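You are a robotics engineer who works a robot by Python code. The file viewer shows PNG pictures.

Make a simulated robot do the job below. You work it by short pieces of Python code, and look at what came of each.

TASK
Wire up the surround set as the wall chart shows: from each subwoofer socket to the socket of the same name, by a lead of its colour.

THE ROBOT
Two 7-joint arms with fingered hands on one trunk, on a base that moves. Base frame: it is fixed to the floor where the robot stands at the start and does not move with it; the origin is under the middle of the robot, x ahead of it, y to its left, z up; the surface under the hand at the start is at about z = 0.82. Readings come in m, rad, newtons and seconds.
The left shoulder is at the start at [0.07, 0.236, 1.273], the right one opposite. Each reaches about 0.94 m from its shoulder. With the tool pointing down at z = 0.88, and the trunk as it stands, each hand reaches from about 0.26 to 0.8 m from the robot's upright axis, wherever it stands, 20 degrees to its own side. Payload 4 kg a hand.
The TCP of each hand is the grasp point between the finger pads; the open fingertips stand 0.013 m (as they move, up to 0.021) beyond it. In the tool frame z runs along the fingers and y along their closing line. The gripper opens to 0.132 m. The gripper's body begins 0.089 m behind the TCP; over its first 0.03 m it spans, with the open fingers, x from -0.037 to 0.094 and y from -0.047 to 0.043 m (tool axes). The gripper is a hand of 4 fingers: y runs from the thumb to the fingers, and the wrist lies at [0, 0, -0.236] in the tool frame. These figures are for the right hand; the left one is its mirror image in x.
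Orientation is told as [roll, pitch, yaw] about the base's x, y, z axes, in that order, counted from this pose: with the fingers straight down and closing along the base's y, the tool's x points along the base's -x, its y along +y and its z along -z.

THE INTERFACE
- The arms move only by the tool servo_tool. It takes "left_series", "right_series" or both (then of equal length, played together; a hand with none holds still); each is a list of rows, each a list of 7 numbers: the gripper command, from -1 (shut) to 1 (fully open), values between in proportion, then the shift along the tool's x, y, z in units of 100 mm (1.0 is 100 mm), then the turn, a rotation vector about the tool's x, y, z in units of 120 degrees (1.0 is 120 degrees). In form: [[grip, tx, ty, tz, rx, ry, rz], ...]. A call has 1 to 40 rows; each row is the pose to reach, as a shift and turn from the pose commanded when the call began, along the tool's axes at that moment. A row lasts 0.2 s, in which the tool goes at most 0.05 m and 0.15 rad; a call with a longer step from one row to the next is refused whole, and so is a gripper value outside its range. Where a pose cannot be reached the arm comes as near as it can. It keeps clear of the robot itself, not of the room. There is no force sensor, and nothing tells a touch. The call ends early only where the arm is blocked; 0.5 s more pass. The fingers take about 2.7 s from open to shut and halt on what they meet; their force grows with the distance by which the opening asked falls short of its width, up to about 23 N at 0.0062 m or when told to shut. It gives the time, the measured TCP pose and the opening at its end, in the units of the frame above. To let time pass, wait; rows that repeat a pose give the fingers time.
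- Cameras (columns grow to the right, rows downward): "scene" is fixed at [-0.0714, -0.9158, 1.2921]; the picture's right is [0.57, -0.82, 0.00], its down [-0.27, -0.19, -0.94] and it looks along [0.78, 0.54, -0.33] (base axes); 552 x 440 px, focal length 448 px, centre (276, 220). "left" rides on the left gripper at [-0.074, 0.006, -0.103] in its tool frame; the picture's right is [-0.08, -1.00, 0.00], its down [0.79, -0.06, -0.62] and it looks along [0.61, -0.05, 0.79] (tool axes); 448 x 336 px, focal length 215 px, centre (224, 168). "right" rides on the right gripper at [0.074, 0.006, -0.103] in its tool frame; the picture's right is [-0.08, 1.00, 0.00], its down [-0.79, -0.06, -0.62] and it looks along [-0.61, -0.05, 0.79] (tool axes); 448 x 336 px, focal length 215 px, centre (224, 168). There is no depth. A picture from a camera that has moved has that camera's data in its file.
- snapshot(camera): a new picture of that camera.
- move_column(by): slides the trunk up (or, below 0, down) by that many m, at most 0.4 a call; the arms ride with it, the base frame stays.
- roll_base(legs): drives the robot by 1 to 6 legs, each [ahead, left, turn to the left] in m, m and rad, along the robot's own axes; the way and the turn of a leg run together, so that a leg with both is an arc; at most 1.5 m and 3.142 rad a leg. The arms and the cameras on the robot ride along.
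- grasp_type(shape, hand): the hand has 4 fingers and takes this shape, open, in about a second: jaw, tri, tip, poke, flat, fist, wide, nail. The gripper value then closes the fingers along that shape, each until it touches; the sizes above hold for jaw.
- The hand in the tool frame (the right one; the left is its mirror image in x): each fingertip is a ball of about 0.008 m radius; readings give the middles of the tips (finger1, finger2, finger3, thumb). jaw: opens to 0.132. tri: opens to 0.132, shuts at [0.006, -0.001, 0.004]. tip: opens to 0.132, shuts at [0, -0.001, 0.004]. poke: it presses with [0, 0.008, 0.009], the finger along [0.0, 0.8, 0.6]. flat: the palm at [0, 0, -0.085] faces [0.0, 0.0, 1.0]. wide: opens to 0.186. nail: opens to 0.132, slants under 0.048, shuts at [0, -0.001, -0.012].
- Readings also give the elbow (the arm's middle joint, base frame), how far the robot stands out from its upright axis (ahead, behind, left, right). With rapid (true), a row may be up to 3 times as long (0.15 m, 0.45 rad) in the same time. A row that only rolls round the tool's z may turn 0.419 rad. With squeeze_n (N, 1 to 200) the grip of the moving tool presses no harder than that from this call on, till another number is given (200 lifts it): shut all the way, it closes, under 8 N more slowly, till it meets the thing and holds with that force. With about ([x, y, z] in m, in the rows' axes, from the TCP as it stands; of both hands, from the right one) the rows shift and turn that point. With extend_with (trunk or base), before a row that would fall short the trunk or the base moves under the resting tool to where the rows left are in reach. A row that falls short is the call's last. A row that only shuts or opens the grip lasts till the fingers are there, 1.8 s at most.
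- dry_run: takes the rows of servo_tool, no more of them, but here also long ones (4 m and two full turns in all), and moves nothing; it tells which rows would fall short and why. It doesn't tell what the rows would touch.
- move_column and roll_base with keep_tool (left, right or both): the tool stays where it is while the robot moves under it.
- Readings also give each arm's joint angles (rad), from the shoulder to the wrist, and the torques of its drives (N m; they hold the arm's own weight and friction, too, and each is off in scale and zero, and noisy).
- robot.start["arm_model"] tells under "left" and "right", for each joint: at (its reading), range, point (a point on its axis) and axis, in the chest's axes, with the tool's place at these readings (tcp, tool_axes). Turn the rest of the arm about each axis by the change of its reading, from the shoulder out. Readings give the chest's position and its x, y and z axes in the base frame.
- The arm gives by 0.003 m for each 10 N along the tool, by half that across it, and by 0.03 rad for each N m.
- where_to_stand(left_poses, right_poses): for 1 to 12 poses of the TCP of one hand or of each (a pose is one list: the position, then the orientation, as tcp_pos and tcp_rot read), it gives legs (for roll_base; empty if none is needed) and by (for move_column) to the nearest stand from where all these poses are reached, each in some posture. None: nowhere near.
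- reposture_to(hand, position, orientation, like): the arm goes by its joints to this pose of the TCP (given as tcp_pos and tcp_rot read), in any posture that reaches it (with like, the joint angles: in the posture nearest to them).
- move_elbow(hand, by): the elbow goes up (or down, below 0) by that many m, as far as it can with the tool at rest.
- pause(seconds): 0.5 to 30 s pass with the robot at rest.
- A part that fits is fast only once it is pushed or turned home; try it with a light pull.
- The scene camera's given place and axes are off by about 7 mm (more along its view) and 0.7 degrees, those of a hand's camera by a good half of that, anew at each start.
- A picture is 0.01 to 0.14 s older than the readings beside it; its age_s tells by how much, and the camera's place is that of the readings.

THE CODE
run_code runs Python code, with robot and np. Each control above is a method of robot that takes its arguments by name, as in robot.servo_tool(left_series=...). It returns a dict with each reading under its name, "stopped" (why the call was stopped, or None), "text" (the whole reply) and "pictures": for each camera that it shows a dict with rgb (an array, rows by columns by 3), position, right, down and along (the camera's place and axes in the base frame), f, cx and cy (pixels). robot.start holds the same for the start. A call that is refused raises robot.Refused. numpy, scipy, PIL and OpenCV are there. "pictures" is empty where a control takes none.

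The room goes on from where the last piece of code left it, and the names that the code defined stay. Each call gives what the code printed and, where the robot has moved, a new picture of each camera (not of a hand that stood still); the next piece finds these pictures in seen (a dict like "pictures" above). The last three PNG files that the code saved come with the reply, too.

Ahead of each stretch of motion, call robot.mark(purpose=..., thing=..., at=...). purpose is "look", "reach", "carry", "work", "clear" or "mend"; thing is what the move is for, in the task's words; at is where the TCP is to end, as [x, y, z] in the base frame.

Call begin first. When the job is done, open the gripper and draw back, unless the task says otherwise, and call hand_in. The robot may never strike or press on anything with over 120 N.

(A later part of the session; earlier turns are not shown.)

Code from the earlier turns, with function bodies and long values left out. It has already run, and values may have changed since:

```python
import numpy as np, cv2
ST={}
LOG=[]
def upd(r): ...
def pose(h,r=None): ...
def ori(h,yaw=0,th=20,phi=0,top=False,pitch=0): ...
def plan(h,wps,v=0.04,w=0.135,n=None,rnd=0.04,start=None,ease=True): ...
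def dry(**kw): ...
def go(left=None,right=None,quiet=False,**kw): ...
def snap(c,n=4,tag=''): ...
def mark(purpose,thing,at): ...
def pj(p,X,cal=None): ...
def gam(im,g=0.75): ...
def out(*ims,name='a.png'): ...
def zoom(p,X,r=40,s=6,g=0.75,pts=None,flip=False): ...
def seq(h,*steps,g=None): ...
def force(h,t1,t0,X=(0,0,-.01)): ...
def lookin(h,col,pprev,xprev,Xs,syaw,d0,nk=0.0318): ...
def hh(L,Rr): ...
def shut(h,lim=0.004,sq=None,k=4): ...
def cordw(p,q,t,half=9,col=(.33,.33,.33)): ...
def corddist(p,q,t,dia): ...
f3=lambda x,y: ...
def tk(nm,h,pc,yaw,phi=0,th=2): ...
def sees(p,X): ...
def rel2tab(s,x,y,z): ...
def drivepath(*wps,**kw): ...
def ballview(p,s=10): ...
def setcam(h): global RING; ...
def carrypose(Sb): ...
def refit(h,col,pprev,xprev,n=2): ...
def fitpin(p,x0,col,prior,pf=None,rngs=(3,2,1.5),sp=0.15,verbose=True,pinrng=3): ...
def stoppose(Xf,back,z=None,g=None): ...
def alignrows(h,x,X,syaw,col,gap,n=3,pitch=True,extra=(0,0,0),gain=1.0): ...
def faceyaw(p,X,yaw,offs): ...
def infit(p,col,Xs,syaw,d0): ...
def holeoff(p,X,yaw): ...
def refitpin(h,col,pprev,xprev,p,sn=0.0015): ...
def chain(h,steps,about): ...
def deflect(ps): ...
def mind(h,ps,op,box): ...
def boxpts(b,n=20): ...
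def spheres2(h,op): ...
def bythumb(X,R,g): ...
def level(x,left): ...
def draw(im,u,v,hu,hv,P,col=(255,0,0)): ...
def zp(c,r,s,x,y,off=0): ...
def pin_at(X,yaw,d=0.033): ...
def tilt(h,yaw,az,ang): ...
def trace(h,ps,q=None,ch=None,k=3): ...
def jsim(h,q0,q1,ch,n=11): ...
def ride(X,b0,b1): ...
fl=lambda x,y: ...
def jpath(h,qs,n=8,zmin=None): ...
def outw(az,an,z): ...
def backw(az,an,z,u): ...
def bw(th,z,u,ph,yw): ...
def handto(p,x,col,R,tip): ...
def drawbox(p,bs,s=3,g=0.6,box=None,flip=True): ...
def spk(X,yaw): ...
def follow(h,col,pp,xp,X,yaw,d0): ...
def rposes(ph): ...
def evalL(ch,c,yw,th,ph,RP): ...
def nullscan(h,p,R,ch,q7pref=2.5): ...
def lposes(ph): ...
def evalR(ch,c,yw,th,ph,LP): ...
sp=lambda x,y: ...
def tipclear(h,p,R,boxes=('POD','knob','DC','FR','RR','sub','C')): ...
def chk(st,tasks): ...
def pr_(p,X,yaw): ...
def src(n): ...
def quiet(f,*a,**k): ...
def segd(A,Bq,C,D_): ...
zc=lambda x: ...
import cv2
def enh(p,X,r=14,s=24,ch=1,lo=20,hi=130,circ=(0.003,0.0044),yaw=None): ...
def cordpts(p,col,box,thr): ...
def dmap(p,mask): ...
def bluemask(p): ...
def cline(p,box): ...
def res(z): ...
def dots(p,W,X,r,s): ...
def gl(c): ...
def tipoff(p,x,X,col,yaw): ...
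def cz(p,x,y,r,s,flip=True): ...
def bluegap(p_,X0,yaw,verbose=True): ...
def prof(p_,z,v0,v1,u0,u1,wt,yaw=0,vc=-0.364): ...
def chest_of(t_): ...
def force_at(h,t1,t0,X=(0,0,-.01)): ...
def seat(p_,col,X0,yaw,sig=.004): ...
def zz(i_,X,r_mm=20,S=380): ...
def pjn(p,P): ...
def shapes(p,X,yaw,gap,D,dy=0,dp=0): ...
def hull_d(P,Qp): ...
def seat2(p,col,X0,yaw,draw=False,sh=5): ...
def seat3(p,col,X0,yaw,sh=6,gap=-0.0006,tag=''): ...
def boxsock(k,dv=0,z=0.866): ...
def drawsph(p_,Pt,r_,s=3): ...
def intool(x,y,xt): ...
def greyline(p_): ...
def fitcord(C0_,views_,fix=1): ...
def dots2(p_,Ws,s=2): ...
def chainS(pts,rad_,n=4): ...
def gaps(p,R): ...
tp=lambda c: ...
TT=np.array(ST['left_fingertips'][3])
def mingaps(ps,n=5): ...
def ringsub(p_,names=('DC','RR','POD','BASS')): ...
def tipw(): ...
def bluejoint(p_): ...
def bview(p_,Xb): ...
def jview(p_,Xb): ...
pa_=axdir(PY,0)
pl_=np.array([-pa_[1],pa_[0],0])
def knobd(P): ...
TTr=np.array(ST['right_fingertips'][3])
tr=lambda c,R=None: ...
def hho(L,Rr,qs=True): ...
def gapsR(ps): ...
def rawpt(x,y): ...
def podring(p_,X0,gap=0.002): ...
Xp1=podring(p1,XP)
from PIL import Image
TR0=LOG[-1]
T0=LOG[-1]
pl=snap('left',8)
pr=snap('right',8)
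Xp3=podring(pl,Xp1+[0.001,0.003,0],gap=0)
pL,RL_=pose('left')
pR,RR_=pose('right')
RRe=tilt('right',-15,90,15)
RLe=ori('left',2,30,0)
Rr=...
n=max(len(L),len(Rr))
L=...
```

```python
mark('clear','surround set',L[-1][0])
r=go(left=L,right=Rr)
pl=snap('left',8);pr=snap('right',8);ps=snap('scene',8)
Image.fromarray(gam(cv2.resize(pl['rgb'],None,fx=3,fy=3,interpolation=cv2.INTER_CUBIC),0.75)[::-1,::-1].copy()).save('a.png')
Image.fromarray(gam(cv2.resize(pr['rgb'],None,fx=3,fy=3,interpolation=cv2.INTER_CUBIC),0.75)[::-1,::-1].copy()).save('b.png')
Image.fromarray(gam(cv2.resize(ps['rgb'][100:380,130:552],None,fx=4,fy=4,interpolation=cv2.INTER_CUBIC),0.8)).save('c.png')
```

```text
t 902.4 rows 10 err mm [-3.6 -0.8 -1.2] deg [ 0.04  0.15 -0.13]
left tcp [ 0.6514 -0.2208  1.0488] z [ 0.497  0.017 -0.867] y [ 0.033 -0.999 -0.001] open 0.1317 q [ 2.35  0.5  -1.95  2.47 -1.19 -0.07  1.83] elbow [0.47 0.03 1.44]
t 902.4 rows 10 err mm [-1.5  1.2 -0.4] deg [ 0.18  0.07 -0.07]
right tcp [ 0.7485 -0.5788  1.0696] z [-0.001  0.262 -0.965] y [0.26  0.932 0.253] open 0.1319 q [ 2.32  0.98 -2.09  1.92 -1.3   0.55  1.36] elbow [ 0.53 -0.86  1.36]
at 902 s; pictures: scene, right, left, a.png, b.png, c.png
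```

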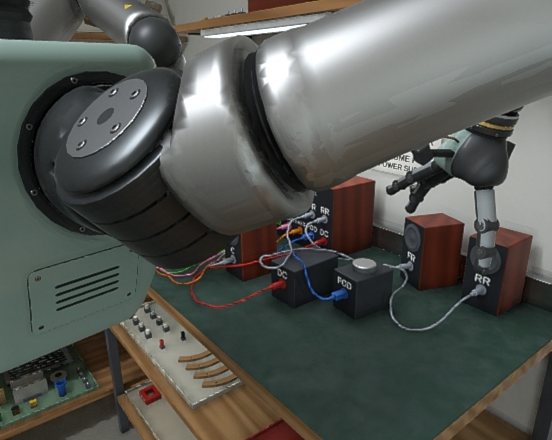

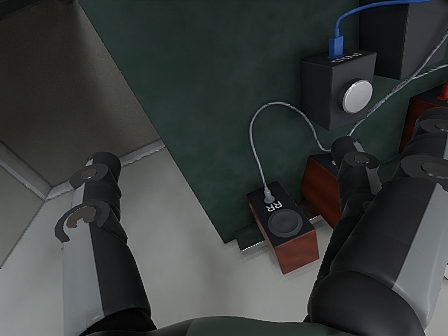

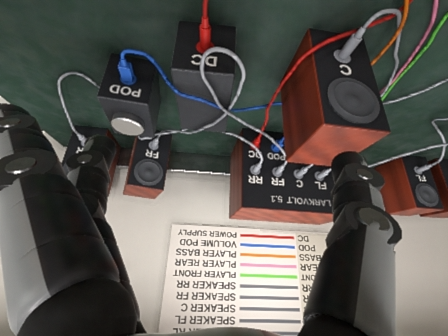

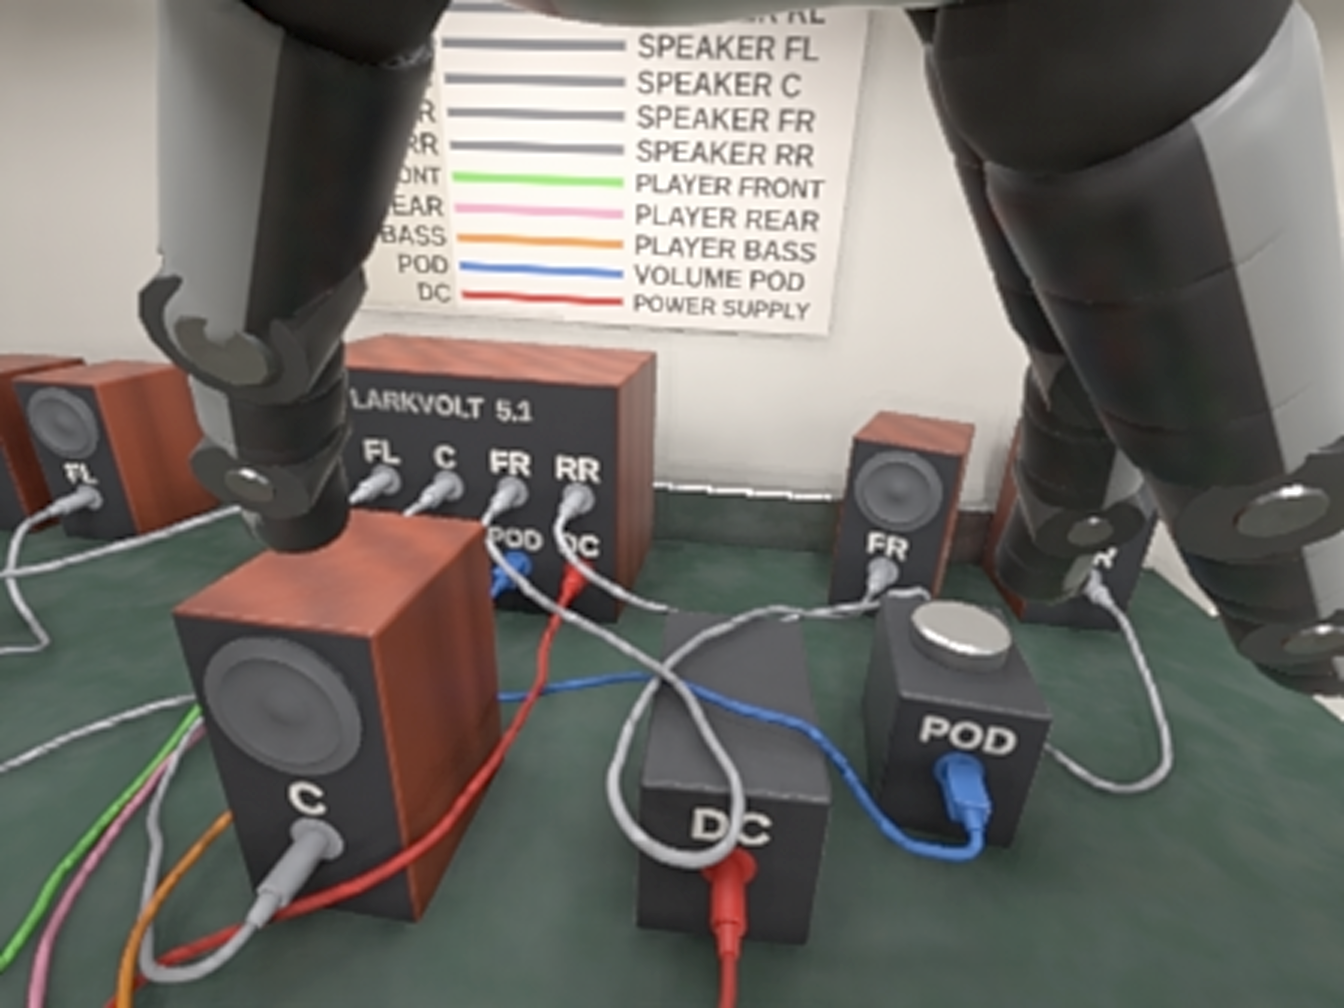

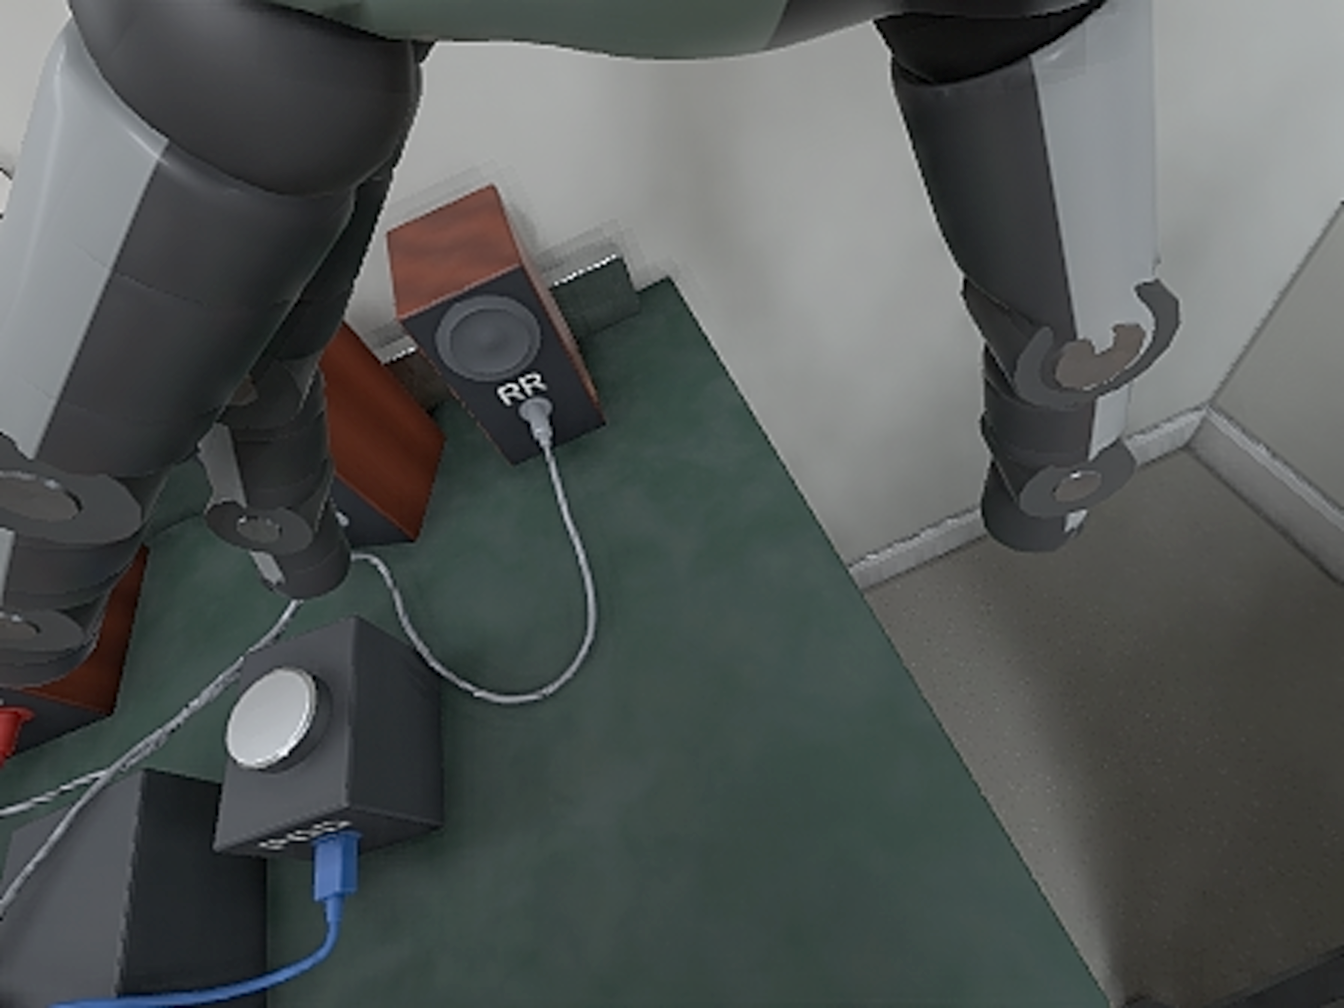

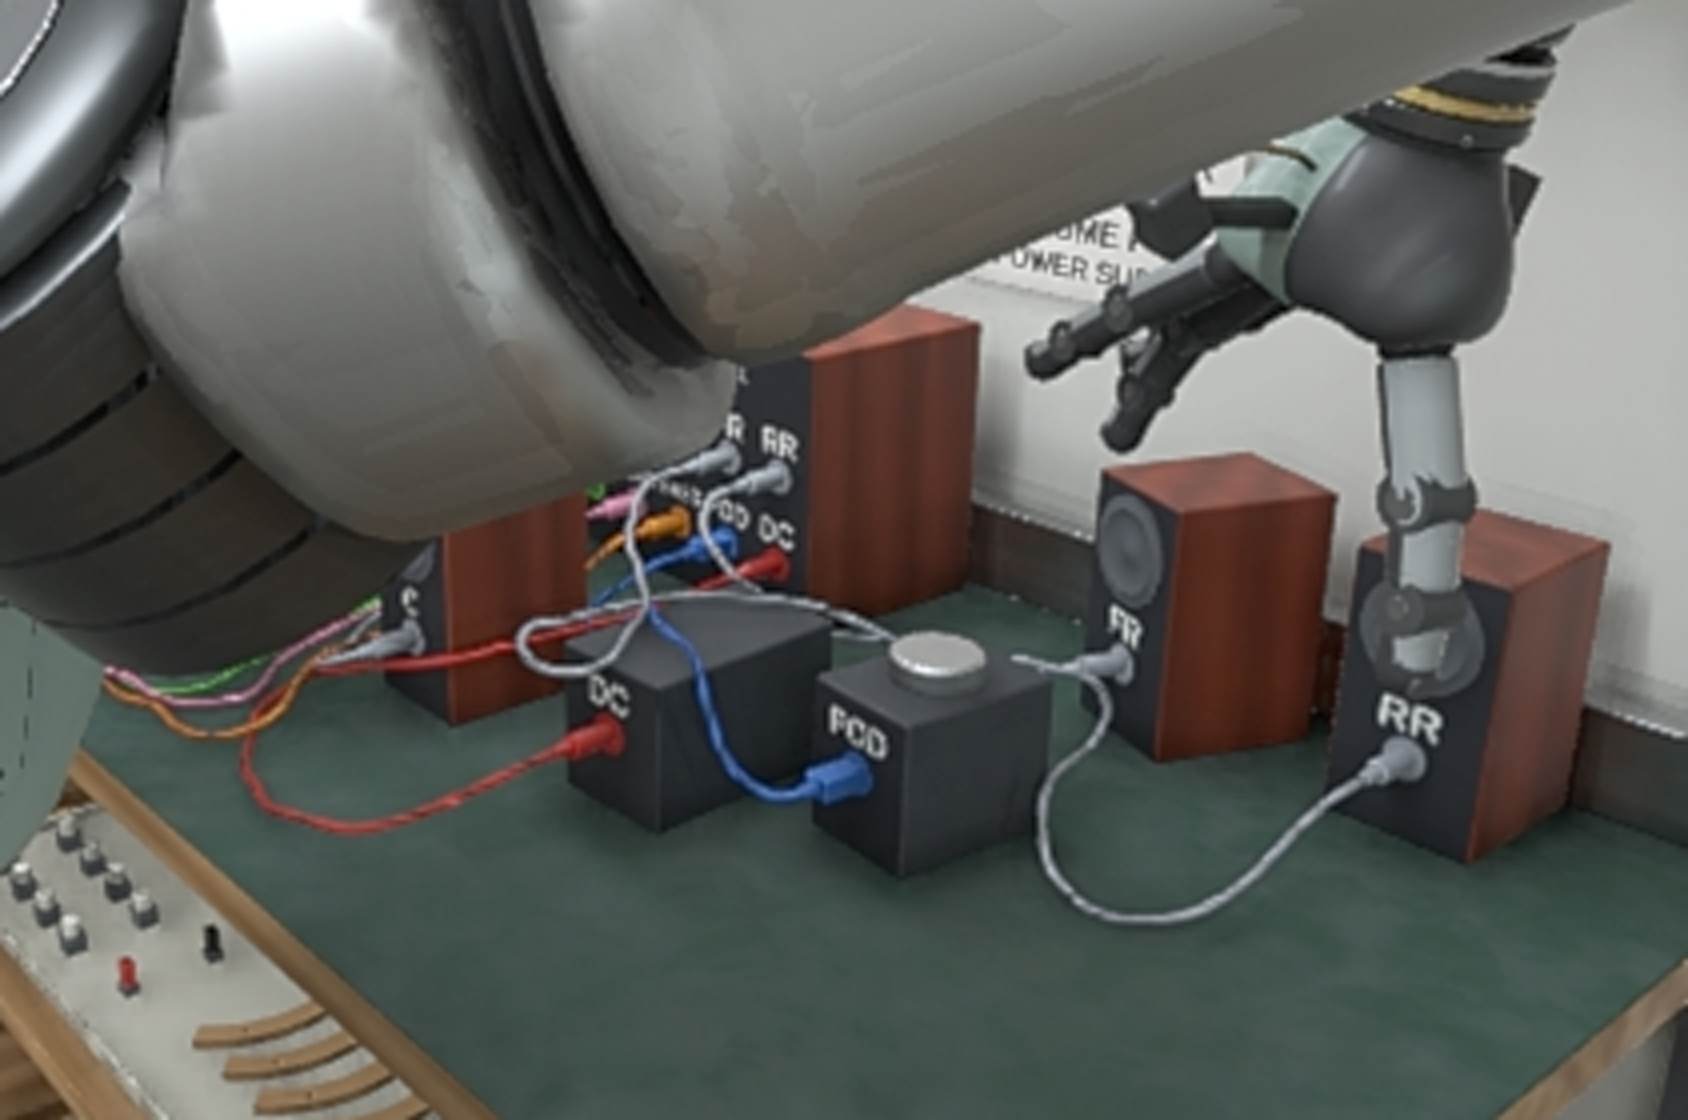

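```python
import time
A=[zoom(pr,(336,45),18,16,g=0.55),zoom(pl,(127,74),18,16,g=0.6),zoom(pl,(277,144),18,16,g=0.6)]
time.sleep(3.4)
pr2=snap('right',8);pl2=snap('left',8)
Bz=[zoom(pr2,(336,45),18,16,g=0.55),zoom(pl2,(127,74),18,16,g=0.6),zoom(pl2,(277,144),18,16,g=0.6)]
Image.fromarray(np.vstack([np.hstack(A),np.hstack(Bz)])).save('a.png')
```

```text
at 902 s; pictures: a.png
```

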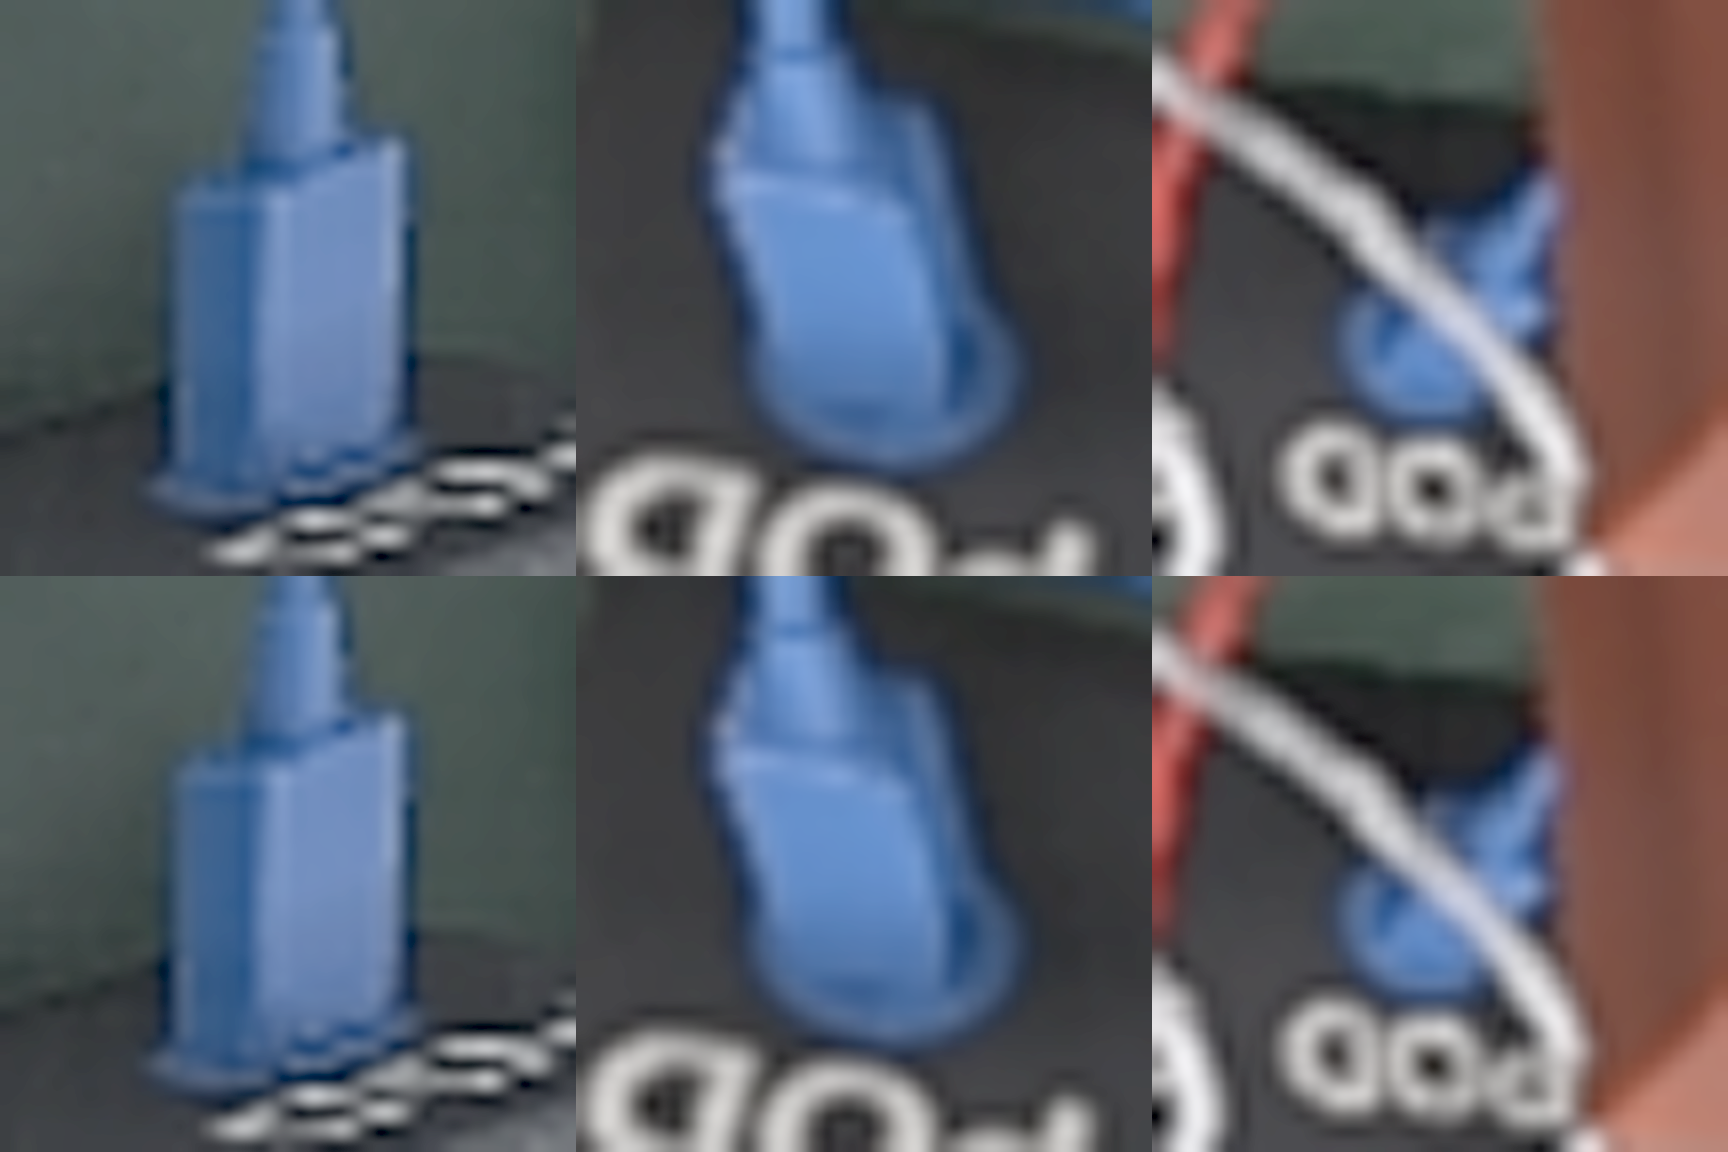

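```python
r=upd(robot.pause(seconds=8));print(ST['time'])
pr2=snap('right',8);pl2=snap('left',8)
Bz=[zoom(pr2,(336,45),18,16,g=0.55),zoom(pl2,(127,74),18,16,g=0.6),zoom(pl2,(277,144),18,16,g=0.6)]
Image.fromarray(np.vstack([np.hstack(A),np.hstack(Bz)])).save('a.png')
for a,b in ((pl,pl2),(pr,pr2)):
    x=a['rgb'].astype(float);y=b['rgb'].astype(float);y*=x.mean((0,1))/y.mean((0,1))
    d=np.abs(x-y).max(2);print('max diff',d.max().round(1),'n>20',(d>20).sum())
```

```text
910.4
max diff 103.7 n>20 173
max diff 158.2 n>20 272
at 910 s; pictures: scene, a.png
```

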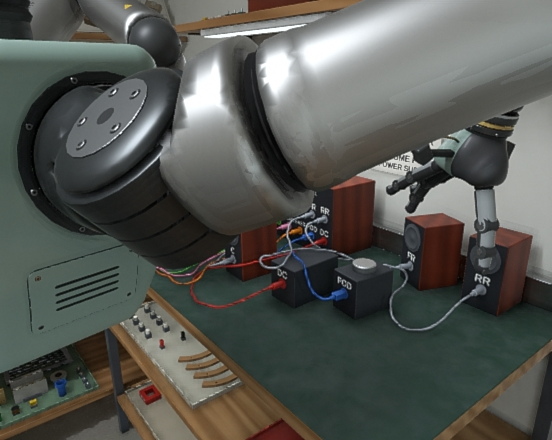

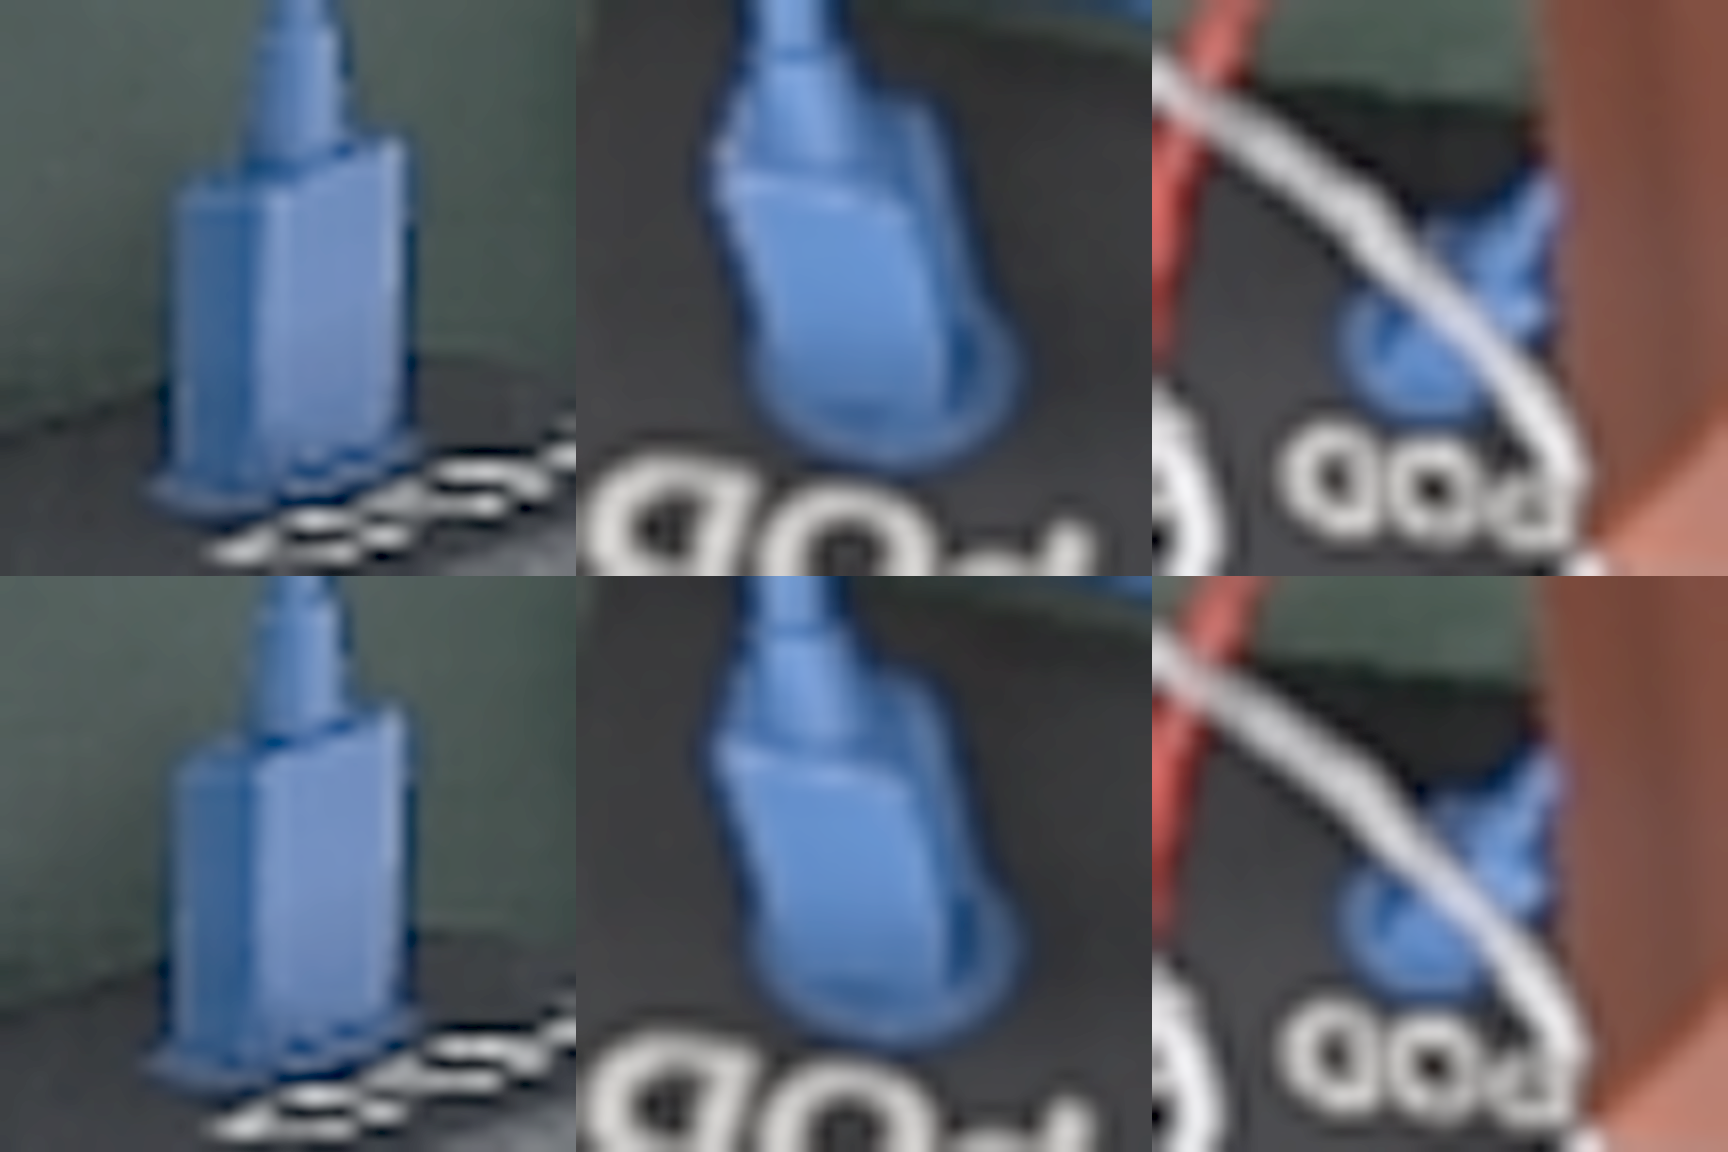

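```python
from scipy import ndimage,optimize
def shift(a,b,box):
    x=ndimage.gaussian_filter(a['rgb'].astype(float),(0.7,0.7,0));y=ndimage.gaussian_filter(b['rgb'].astype(float),(0.7,0.7,0))
    gy,gx=np.mgrid[box[1]:box[3],box[0]:box[2]].astype(float)
    ref=x[box[1]:box[3],box[0]:box[2]]
    def f(s):
        w=np.stack([ndimage.map_coordinates(y[...,c],[gy+s[1],gx+s[0]],order=3) for c in range(3)],-1)
        return (w*s[2]-ref).ravel()
    return optimize.least_squares(f,[0,0,1],diff_step=None).x[:2].round(3)
for nm,box in [('R plug rear',(326,27,346,42)),('R label',(330,55,372,62)),('R knob',(340,78,376,114)),('R ring',(324,53,348,60)),('R RRplug',(260,180,290,212))]:
    print(nm,shift(pr,pr2,box))
for nm,box in [('L plug rear',(115,57,135,71)),('L label',(106,84,140,98)),('L ring',(119,78,139,86)),('L subplug',(276,136,285,148)),('L sublabel',(266,152,284,160)),('L DC',(192,52,218,66))]:
    print(nm,shift(pl,pl2,box))
X=Xp3;print('px per mm R',(pj(pr,X-pa_*0.026)-pj(pr,X-pa_*0.025)).round(3),'L',(pj(pl,X-pa_*0.026)-pj(pl,X-pa_*0.025)).round(3))
x=pl['rgb'].astype(float);y=pl2['rgb'].astype(float);y*=x.mean((0,1))/y.mean((0,1));d1=np.abs(x-y).max(2)
x=pr['rgb'].astype(float);y=pr2['rgb'].astype(float);y*=x.mean((0,1))/y.mean((0,1));d2=np.abs(x-y).max(2)
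Image.fromarray(cv2.resize(np.clip(np.hstack([d1,d2])*6,0,255).astype(np.uint8),None,fx=2,fy=2)).save('a.png')
```

```text
R plug rear [-0.022 -0.153]
R label [-0.119 -0.037]
R knob [-0.037 -0.079]
R ring [-0.036 -0.057]
R RRplug [-0.078 -0.026]
L plug rear [0.108 0.186]
L label [0.017 0.077]
L ring [0.01 0.06]
L subplug [0.024 0.055]
L sublabel [-0.014  0.054]
L DC [0.023 0.108]
px per mm R [ 0.012 -0.791] L [-0.205 -0.597]
at 910 s; pictures: a.png
```

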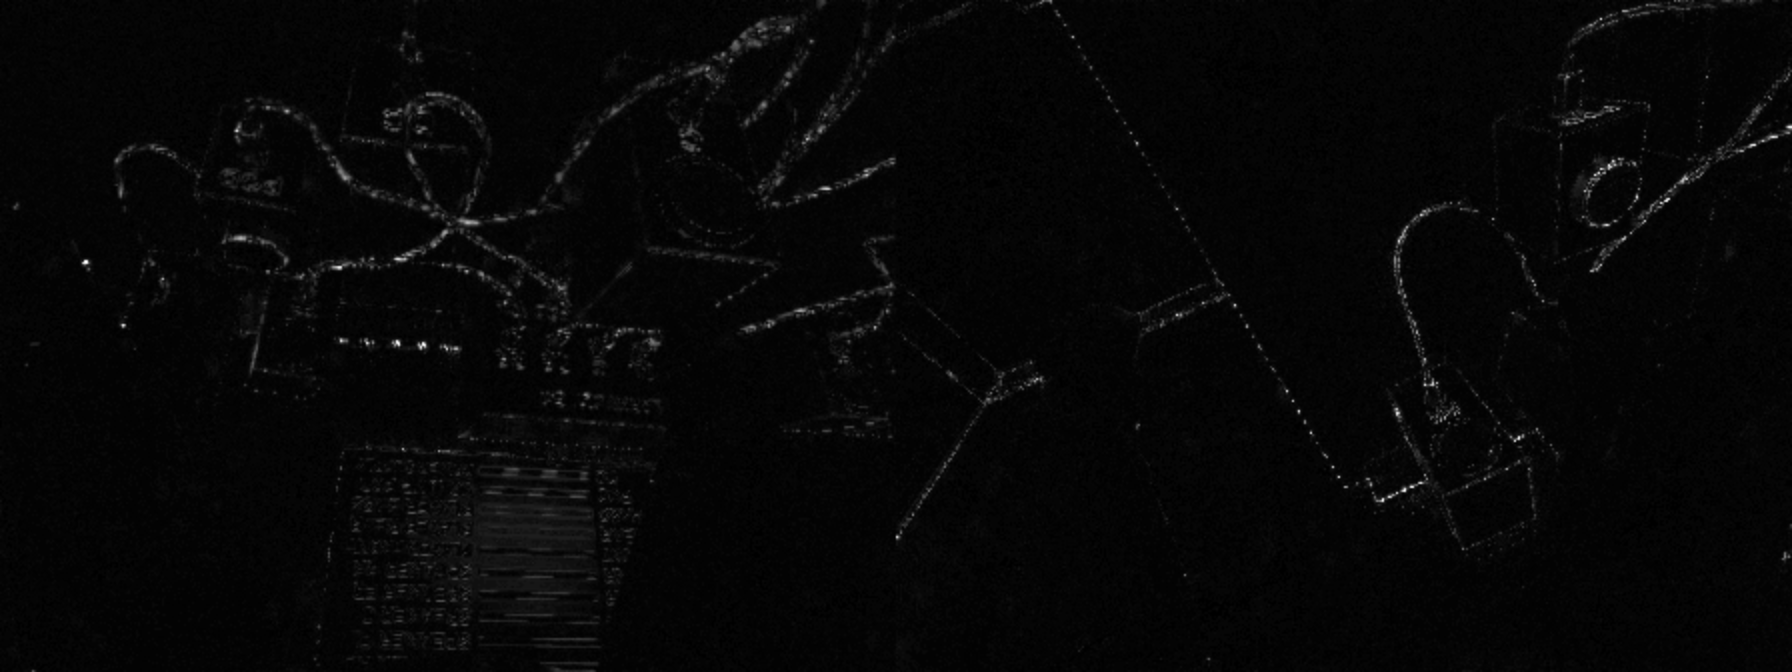

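Request:
hand_in()

```text
Handed in.
```

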